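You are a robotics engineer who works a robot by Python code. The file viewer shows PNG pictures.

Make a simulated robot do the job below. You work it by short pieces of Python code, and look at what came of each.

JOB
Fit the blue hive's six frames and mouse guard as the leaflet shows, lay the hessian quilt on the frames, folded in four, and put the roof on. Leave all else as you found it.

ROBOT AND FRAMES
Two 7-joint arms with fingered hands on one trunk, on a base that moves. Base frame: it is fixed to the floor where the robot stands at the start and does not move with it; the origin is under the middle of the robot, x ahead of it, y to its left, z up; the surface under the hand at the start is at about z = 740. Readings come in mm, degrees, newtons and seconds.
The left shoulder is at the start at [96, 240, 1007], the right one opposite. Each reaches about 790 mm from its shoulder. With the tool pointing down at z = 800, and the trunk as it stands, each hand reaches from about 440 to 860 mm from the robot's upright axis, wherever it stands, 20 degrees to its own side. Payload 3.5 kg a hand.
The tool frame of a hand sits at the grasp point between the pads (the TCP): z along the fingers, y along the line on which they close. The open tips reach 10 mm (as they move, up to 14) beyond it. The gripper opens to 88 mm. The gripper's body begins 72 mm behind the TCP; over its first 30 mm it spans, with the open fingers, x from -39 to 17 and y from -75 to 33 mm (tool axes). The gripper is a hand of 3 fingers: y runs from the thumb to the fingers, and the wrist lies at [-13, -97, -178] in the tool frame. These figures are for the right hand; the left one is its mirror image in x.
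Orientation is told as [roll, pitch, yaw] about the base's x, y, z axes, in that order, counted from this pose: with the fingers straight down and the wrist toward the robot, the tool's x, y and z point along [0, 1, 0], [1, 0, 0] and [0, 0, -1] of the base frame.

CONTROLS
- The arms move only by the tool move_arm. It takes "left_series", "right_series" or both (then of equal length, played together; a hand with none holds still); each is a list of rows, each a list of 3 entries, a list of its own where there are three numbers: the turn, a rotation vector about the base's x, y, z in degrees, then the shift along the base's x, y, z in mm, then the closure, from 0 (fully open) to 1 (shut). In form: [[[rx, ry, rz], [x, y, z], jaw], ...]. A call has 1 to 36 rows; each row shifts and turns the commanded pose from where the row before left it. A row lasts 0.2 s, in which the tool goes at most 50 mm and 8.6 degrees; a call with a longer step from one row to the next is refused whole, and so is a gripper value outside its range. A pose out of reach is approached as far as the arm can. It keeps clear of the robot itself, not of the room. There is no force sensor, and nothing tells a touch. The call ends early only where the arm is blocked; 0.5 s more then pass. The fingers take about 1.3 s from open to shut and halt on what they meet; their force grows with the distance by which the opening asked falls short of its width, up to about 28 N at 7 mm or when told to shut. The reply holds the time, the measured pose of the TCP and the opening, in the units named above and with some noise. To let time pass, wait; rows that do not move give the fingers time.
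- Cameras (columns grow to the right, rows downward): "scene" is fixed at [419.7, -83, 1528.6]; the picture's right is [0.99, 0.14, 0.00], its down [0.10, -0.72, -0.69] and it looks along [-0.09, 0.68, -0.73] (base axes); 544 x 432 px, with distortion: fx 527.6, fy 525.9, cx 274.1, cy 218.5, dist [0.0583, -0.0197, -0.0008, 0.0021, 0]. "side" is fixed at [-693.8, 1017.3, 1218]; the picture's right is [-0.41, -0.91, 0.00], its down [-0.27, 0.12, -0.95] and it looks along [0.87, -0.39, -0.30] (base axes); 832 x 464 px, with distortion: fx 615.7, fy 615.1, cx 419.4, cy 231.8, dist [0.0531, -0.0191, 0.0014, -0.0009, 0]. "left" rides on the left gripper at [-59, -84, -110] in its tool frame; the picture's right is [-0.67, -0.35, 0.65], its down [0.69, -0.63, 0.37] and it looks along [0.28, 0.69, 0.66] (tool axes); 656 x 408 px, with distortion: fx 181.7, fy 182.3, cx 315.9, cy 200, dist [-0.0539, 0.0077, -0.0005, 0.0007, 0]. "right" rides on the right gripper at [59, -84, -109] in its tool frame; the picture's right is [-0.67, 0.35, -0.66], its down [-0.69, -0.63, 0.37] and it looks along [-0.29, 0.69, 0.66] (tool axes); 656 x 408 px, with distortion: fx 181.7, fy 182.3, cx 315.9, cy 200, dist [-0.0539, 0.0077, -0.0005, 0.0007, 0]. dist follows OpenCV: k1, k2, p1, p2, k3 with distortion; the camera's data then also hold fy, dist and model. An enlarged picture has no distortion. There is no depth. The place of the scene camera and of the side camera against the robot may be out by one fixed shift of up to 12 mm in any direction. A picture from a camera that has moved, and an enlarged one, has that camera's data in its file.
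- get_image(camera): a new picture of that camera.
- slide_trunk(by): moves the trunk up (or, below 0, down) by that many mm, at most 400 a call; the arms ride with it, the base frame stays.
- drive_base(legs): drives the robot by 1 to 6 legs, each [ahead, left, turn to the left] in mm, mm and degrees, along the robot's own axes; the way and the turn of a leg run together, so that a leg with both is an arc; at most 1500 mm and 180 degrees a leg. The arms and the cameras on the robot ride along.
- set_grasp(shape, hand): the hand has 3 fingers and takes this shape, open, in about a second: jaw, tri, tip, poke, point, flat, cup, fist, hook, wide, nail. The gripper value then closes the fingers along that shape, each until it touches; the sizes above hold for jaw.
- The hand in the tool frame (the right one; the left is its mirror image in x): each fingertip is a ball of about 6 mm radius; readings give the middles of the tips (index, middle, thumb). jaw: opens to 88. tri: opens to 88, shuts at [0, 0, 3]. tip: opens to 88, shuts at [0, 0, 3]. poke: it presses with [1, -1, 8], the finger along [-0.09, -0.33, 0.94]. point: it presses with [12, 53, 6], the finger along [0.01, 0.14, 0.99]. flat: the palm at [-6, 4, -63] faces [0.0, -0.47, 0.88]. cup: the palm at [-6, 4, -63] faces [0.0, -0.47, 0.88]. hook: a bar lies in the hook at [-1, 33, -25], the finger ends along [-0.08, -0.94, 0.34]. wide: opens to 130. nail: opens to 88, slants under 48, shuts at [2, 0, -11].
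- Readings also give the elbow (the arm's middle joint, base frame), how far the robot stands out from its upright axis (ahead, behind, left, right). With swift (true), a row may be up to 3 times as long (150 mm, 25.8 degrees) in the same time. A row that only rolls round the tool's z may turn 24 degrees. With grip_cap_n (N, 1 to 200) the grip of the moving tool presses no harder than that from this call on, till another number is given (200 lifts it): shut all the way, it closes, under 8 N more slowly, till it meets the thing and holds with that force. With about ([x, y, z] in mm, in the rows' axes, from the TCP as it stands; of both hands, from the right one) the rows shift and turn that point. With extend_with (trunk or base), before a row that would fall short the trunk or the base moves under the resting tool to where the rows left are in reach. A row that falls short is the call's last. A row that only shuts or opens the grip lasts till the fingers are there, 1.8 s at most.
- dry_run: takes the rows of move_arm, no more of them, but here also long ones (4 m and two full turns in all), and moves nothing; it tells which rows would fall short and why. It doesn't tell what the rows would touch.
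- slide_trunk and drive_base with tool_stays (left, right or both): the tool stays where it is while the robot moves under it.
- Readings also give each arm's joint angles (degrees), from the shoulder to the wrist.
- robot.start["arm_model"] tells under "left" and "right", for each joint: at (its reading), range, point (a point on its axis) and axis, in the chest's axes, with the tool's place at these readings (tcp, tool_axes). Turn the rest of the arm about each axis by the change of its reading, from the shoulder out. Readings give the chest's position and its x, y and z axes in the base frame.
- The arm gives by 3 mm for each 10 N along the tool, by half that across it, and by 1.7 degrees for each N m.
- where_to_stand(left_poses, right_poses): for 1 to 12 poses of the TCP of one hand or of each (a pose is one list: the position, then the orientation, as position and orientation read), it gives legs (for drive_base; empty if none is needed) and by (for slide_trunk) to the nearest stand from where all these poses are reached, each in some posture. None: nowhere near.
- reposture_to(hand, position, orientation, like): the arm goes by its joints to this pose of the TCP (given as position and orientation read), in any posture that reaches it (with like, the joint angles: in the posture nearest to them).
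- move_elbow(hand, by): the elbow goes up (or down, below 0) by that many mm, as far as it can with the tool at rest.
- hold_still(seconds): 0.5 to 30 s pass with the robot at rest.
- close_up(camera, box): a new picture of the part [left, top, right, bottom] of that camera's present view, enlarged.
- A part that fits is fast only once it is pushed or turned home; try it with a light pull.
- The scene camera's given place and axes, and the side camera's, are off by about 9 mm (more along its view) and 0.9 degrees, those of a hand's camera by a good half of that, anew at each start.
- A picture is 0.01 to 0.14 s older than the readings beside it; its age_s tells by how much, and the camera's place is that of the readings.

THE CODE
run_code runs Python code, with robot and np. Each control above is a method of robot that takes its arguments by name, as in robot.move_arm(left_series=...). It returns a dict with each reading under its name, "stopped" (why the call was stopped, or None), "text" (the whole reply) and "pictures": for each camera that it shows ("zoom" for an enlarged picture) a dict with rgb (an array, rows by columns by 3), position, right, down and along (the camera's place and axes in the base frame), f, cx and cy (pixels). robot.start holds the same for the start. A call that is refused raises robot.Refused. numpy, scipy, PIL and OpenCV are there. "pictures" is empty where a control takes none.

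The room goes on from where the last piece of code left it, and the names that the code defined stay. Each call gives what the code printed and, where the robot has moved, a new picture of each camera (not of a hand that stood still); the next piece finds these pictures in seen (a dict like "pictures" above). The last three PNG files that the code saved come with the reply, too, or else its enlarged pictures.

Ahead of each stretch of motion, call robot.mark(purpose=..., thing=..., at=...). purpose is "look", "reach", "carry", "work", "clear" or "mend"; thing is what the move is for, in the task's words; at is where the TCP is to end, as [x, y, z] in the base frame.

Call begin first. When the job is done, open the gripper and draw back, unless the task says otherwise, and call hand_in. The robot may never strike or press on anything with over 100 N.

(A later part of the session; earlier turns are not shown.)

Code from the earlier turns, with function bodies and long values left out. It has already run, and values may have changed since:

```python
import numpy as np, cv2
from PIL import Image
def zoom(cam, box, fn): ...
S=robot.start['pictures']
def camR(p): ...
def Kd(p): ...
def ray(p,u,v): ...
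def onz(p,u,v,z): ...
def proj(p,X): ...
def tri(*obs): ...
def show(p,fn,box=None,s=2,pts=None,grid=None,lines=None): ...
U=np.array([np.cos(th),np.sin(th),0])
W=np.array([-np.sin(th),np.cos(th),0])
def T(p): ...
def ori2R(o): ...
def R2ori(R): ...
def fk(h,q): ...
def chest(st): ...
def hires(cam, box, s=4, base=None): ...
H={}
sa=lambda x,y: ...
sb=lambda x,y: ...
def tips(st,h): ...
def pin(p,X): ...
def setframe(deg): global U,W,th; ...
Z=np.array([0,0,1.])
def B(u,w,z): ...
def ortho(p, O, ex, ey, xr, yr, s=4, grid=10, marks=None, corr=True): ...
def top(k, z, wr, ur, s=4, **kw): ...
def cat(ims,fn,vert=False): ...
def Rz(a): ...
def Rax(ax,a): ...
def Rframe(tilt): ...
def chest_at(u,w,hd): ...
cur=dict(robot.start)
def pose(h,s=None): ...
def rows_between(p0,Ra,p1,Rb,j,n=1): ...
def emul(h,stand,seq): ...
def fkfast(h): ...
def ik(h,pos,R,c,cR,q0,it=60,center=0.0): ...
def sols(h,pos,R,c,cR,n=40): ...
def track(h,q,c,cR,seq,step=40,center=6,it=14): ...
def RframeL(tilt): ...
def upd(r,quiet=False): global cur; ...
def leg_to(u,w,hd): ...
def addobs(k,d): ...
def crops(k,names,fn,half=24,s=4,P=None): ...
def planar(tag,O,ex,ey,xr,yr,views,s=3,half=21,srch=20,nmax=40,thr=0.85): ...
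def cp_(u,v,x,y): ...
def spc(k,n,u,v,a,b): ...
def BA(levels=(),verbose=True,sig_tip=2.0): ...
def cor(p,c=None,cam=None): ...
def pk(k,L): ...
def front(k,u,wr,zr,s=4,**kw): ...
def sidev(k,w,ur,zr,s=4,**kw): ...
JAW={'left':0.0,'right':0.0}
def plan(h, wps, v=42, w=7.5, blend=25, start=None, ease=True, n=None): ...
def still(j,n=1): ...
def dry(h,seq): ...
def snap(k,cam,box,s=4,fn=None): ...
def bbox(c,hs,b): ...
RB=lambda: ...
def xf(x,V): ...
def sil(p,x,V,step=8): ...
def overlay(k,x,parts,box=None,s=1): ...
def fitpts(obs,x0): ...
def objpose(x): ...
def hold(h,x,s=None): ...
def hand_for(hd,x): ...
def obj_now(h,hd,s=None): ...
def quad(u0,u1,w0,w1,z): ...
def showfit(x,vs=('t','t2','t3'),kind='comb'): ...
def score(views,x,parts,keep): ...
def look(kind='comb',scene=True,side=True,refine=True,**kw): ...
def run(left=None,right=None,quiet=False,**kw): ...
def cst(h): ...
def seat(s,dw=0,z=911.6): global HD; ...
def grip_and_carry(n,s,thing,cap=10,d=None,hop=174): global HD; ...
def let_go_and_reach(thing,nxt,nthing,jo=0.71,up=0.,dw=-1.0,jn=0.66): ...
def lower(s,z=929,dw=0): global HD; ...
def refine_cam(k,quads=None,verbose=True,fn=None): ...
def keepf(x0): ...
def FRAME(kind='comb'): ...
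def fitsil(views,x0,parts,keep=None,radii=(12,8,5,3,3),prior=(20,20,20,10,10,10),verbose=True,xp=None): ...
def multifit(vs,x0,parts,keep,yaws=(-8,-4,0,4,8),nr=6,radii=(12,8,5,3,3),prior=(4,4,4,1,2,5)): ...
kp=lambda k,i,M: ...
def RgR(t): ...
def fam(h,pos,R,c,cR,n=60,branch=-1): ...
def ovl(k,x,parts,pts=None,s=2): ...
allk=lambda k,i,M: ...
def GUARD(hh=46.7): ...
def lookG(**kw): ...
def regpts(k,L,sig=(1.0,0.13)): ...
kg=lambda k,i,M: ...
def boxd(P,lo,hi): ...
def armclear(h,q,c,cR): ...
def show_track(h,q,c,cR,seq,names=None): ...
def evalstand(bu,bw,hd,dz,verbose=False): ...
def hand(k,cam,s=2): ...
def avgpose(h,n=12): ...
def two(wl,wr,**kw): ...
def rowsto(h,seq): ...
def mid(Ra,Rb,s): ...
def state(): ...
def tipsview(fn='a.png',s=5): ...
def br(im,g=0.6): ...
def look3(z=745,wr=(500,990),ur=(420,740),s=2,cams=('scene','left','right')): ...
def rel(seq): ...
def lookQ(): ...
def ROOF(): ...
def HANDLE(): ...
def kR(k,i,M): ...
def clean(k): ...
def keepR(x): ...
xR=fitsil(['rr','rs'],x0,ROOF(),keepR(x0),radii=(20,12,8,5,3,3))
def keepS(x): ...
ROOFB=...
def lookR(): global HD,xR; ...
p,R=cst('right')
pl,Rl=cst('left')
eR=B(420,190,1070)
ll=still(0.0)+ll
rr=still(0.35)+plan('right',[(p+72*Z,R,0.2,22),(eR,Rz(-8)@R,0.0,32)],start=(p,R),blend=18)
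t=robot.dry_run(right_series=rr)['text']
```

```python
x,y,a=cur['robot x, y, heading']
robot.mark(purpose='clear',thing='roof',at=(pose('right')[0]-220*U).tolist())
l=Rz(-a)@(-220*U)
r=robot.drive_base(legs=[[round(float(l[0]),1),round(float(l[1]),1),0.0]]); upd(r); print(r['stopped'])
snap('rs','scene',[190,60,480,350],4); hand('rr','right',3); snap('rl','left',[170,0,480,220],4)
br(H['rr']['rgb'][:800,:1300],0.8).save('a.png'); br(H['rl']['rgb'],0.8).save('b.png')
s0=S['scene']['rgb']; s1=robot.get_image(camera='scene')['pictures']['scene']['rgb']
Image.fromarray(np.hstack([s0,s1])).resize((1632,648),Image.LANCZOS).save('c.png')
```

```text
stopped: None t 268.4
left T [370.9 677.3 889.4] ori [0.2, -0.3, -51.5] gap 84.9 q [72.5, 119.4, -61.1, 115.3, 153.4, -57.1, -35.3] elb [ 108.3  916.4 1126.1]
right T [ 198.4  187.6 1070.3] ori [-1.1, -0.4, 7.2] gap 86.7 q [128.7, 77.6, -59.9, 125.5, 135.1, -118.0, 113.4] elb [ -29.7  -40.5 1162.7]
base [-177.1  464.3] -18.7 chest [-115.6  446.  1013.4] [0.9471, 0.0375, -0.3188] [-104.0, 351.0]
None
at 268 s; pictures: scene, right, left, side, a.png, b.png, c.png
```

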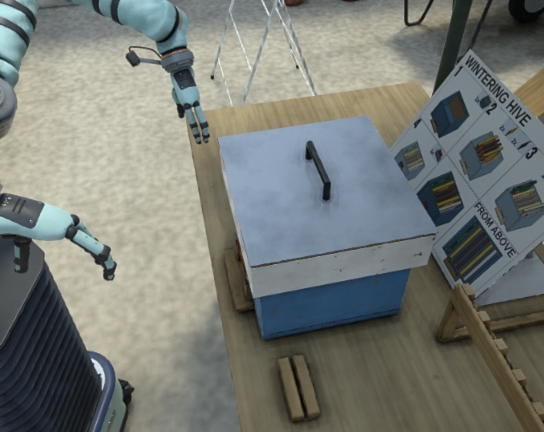

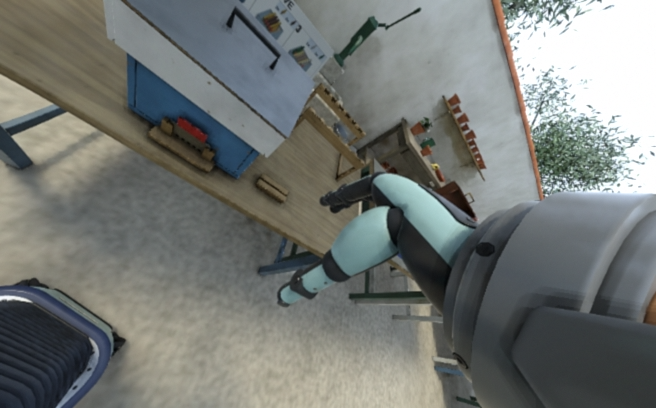

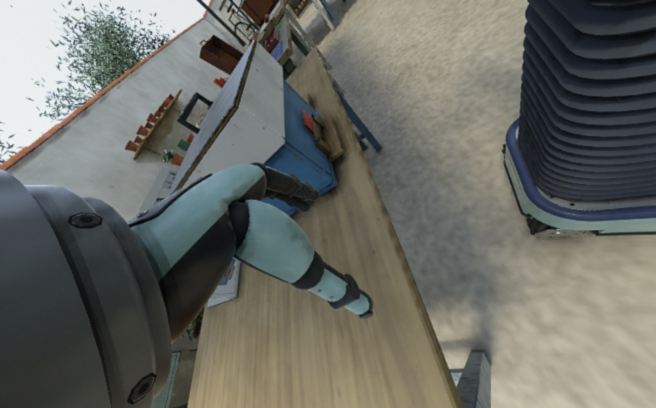

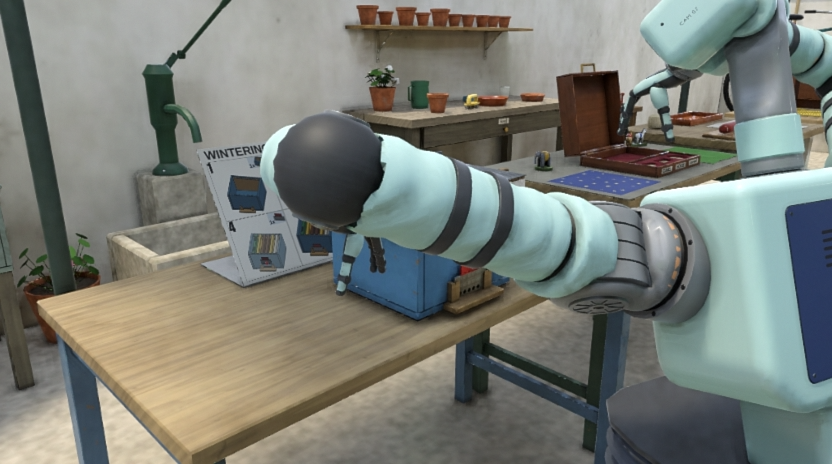

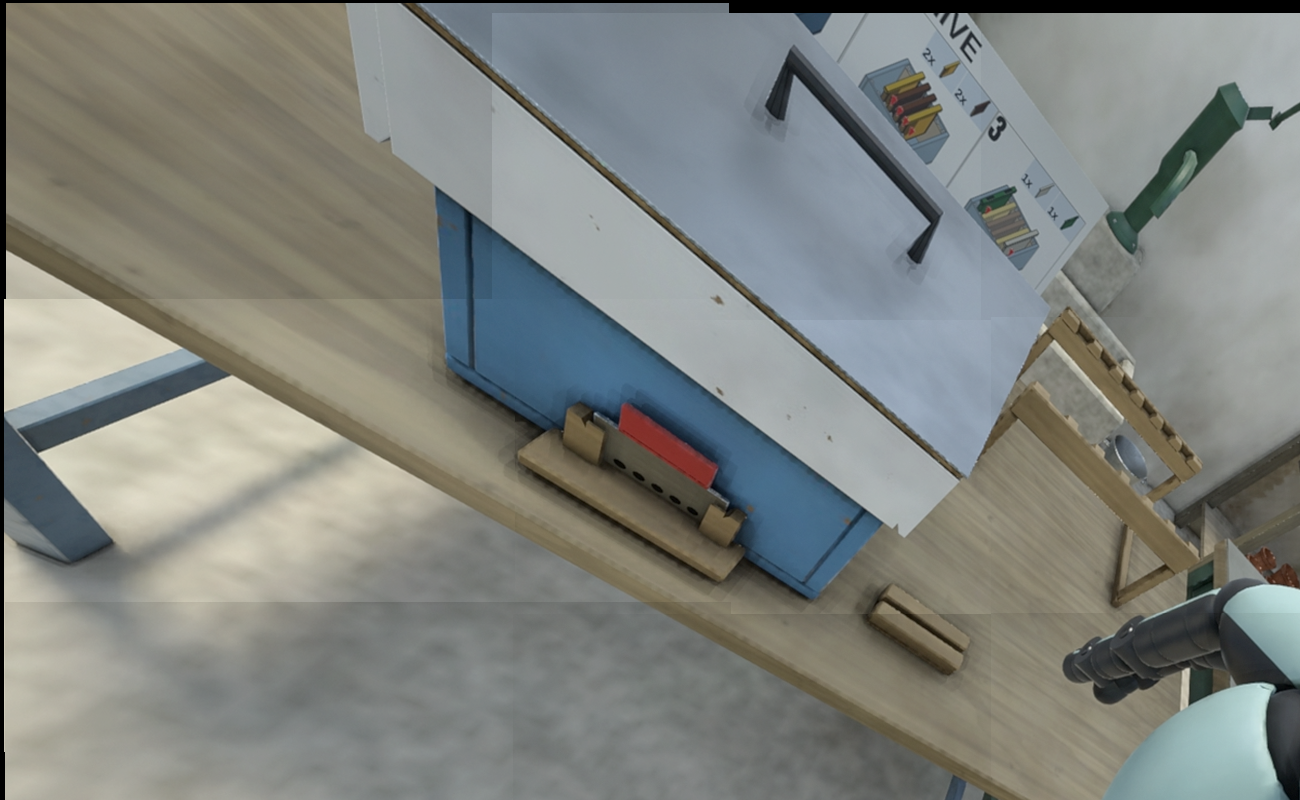

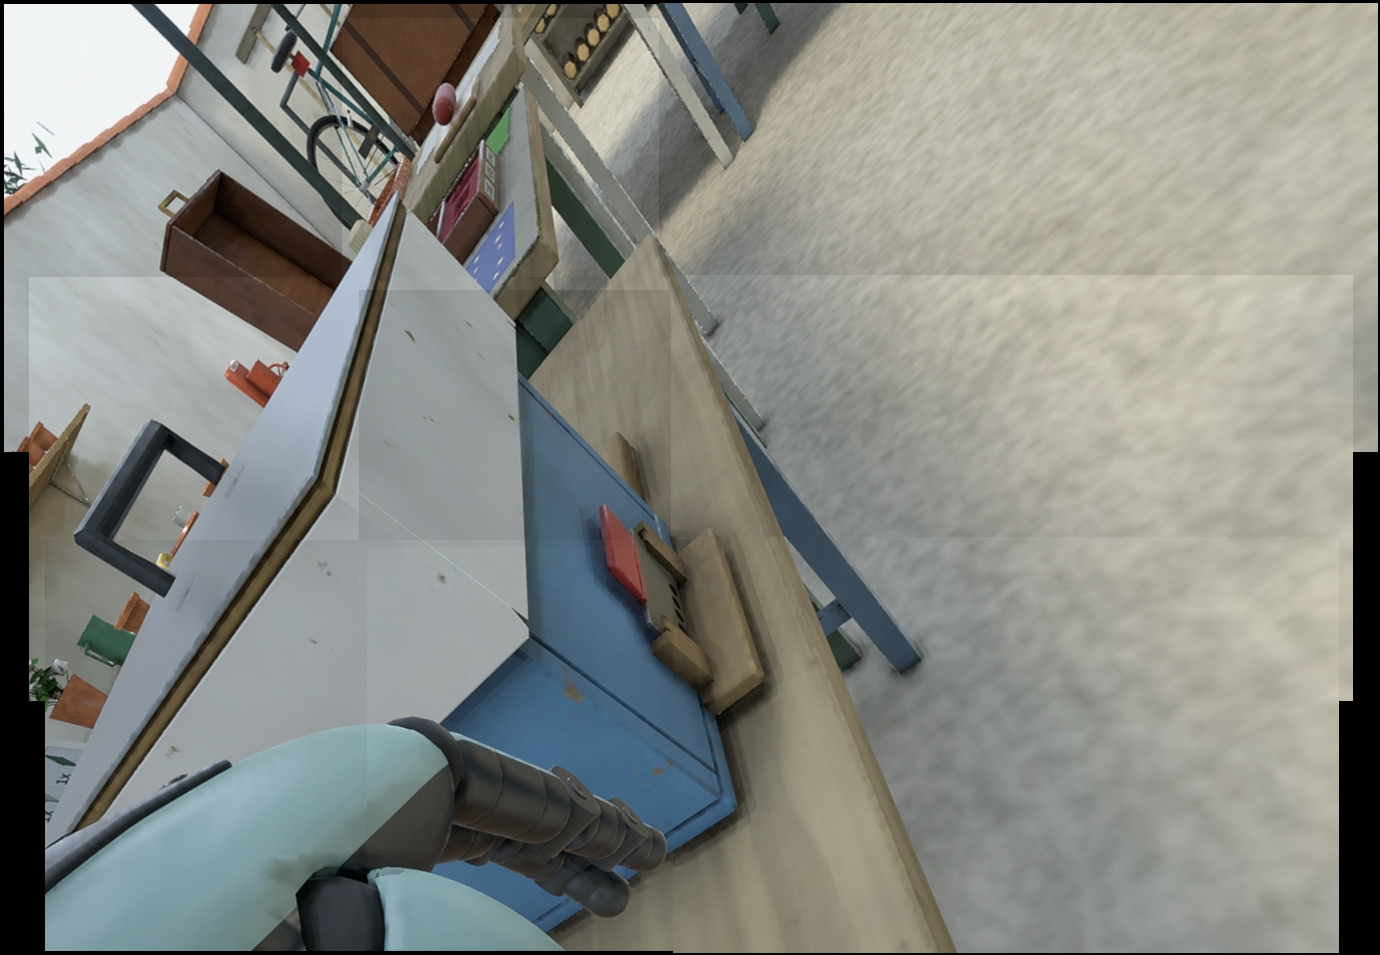

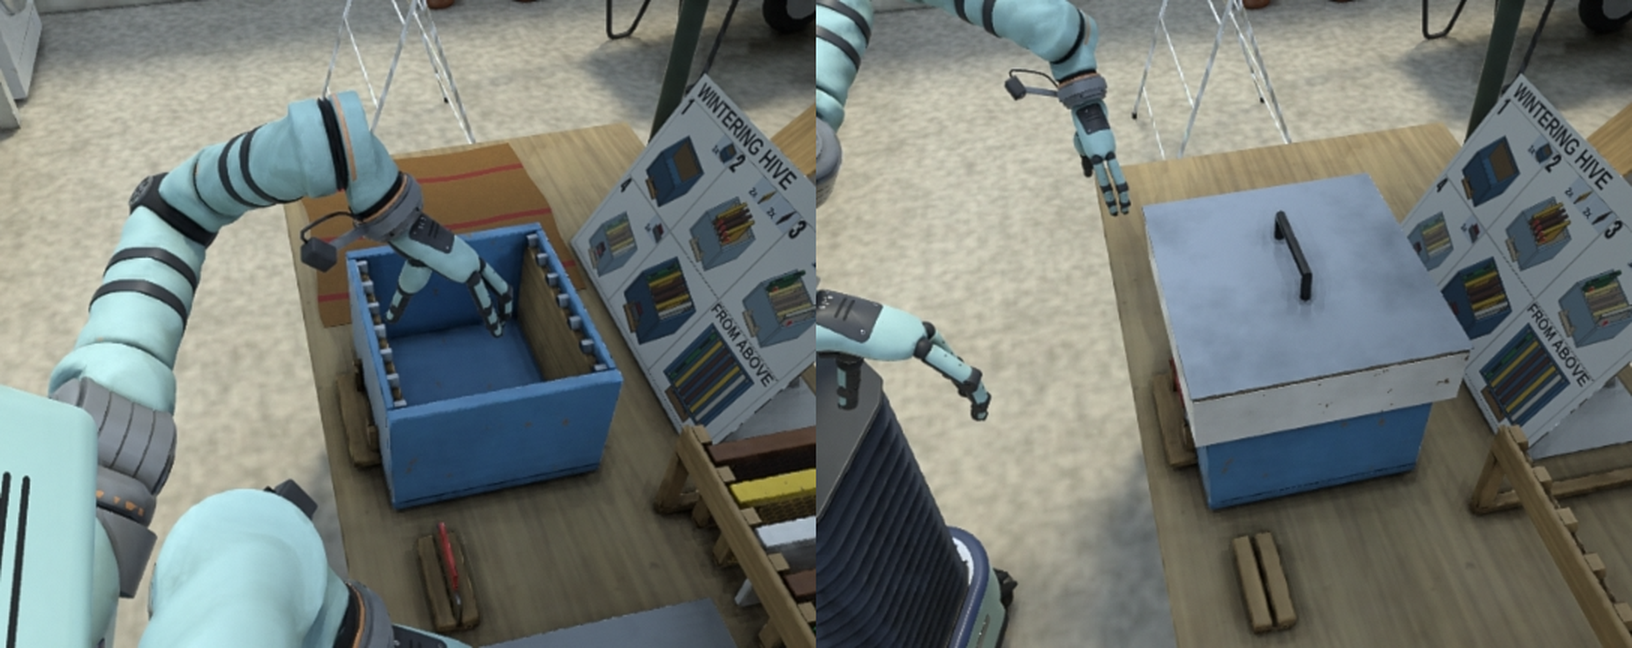

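Request:
hand_in()

```text
Handed in.
```

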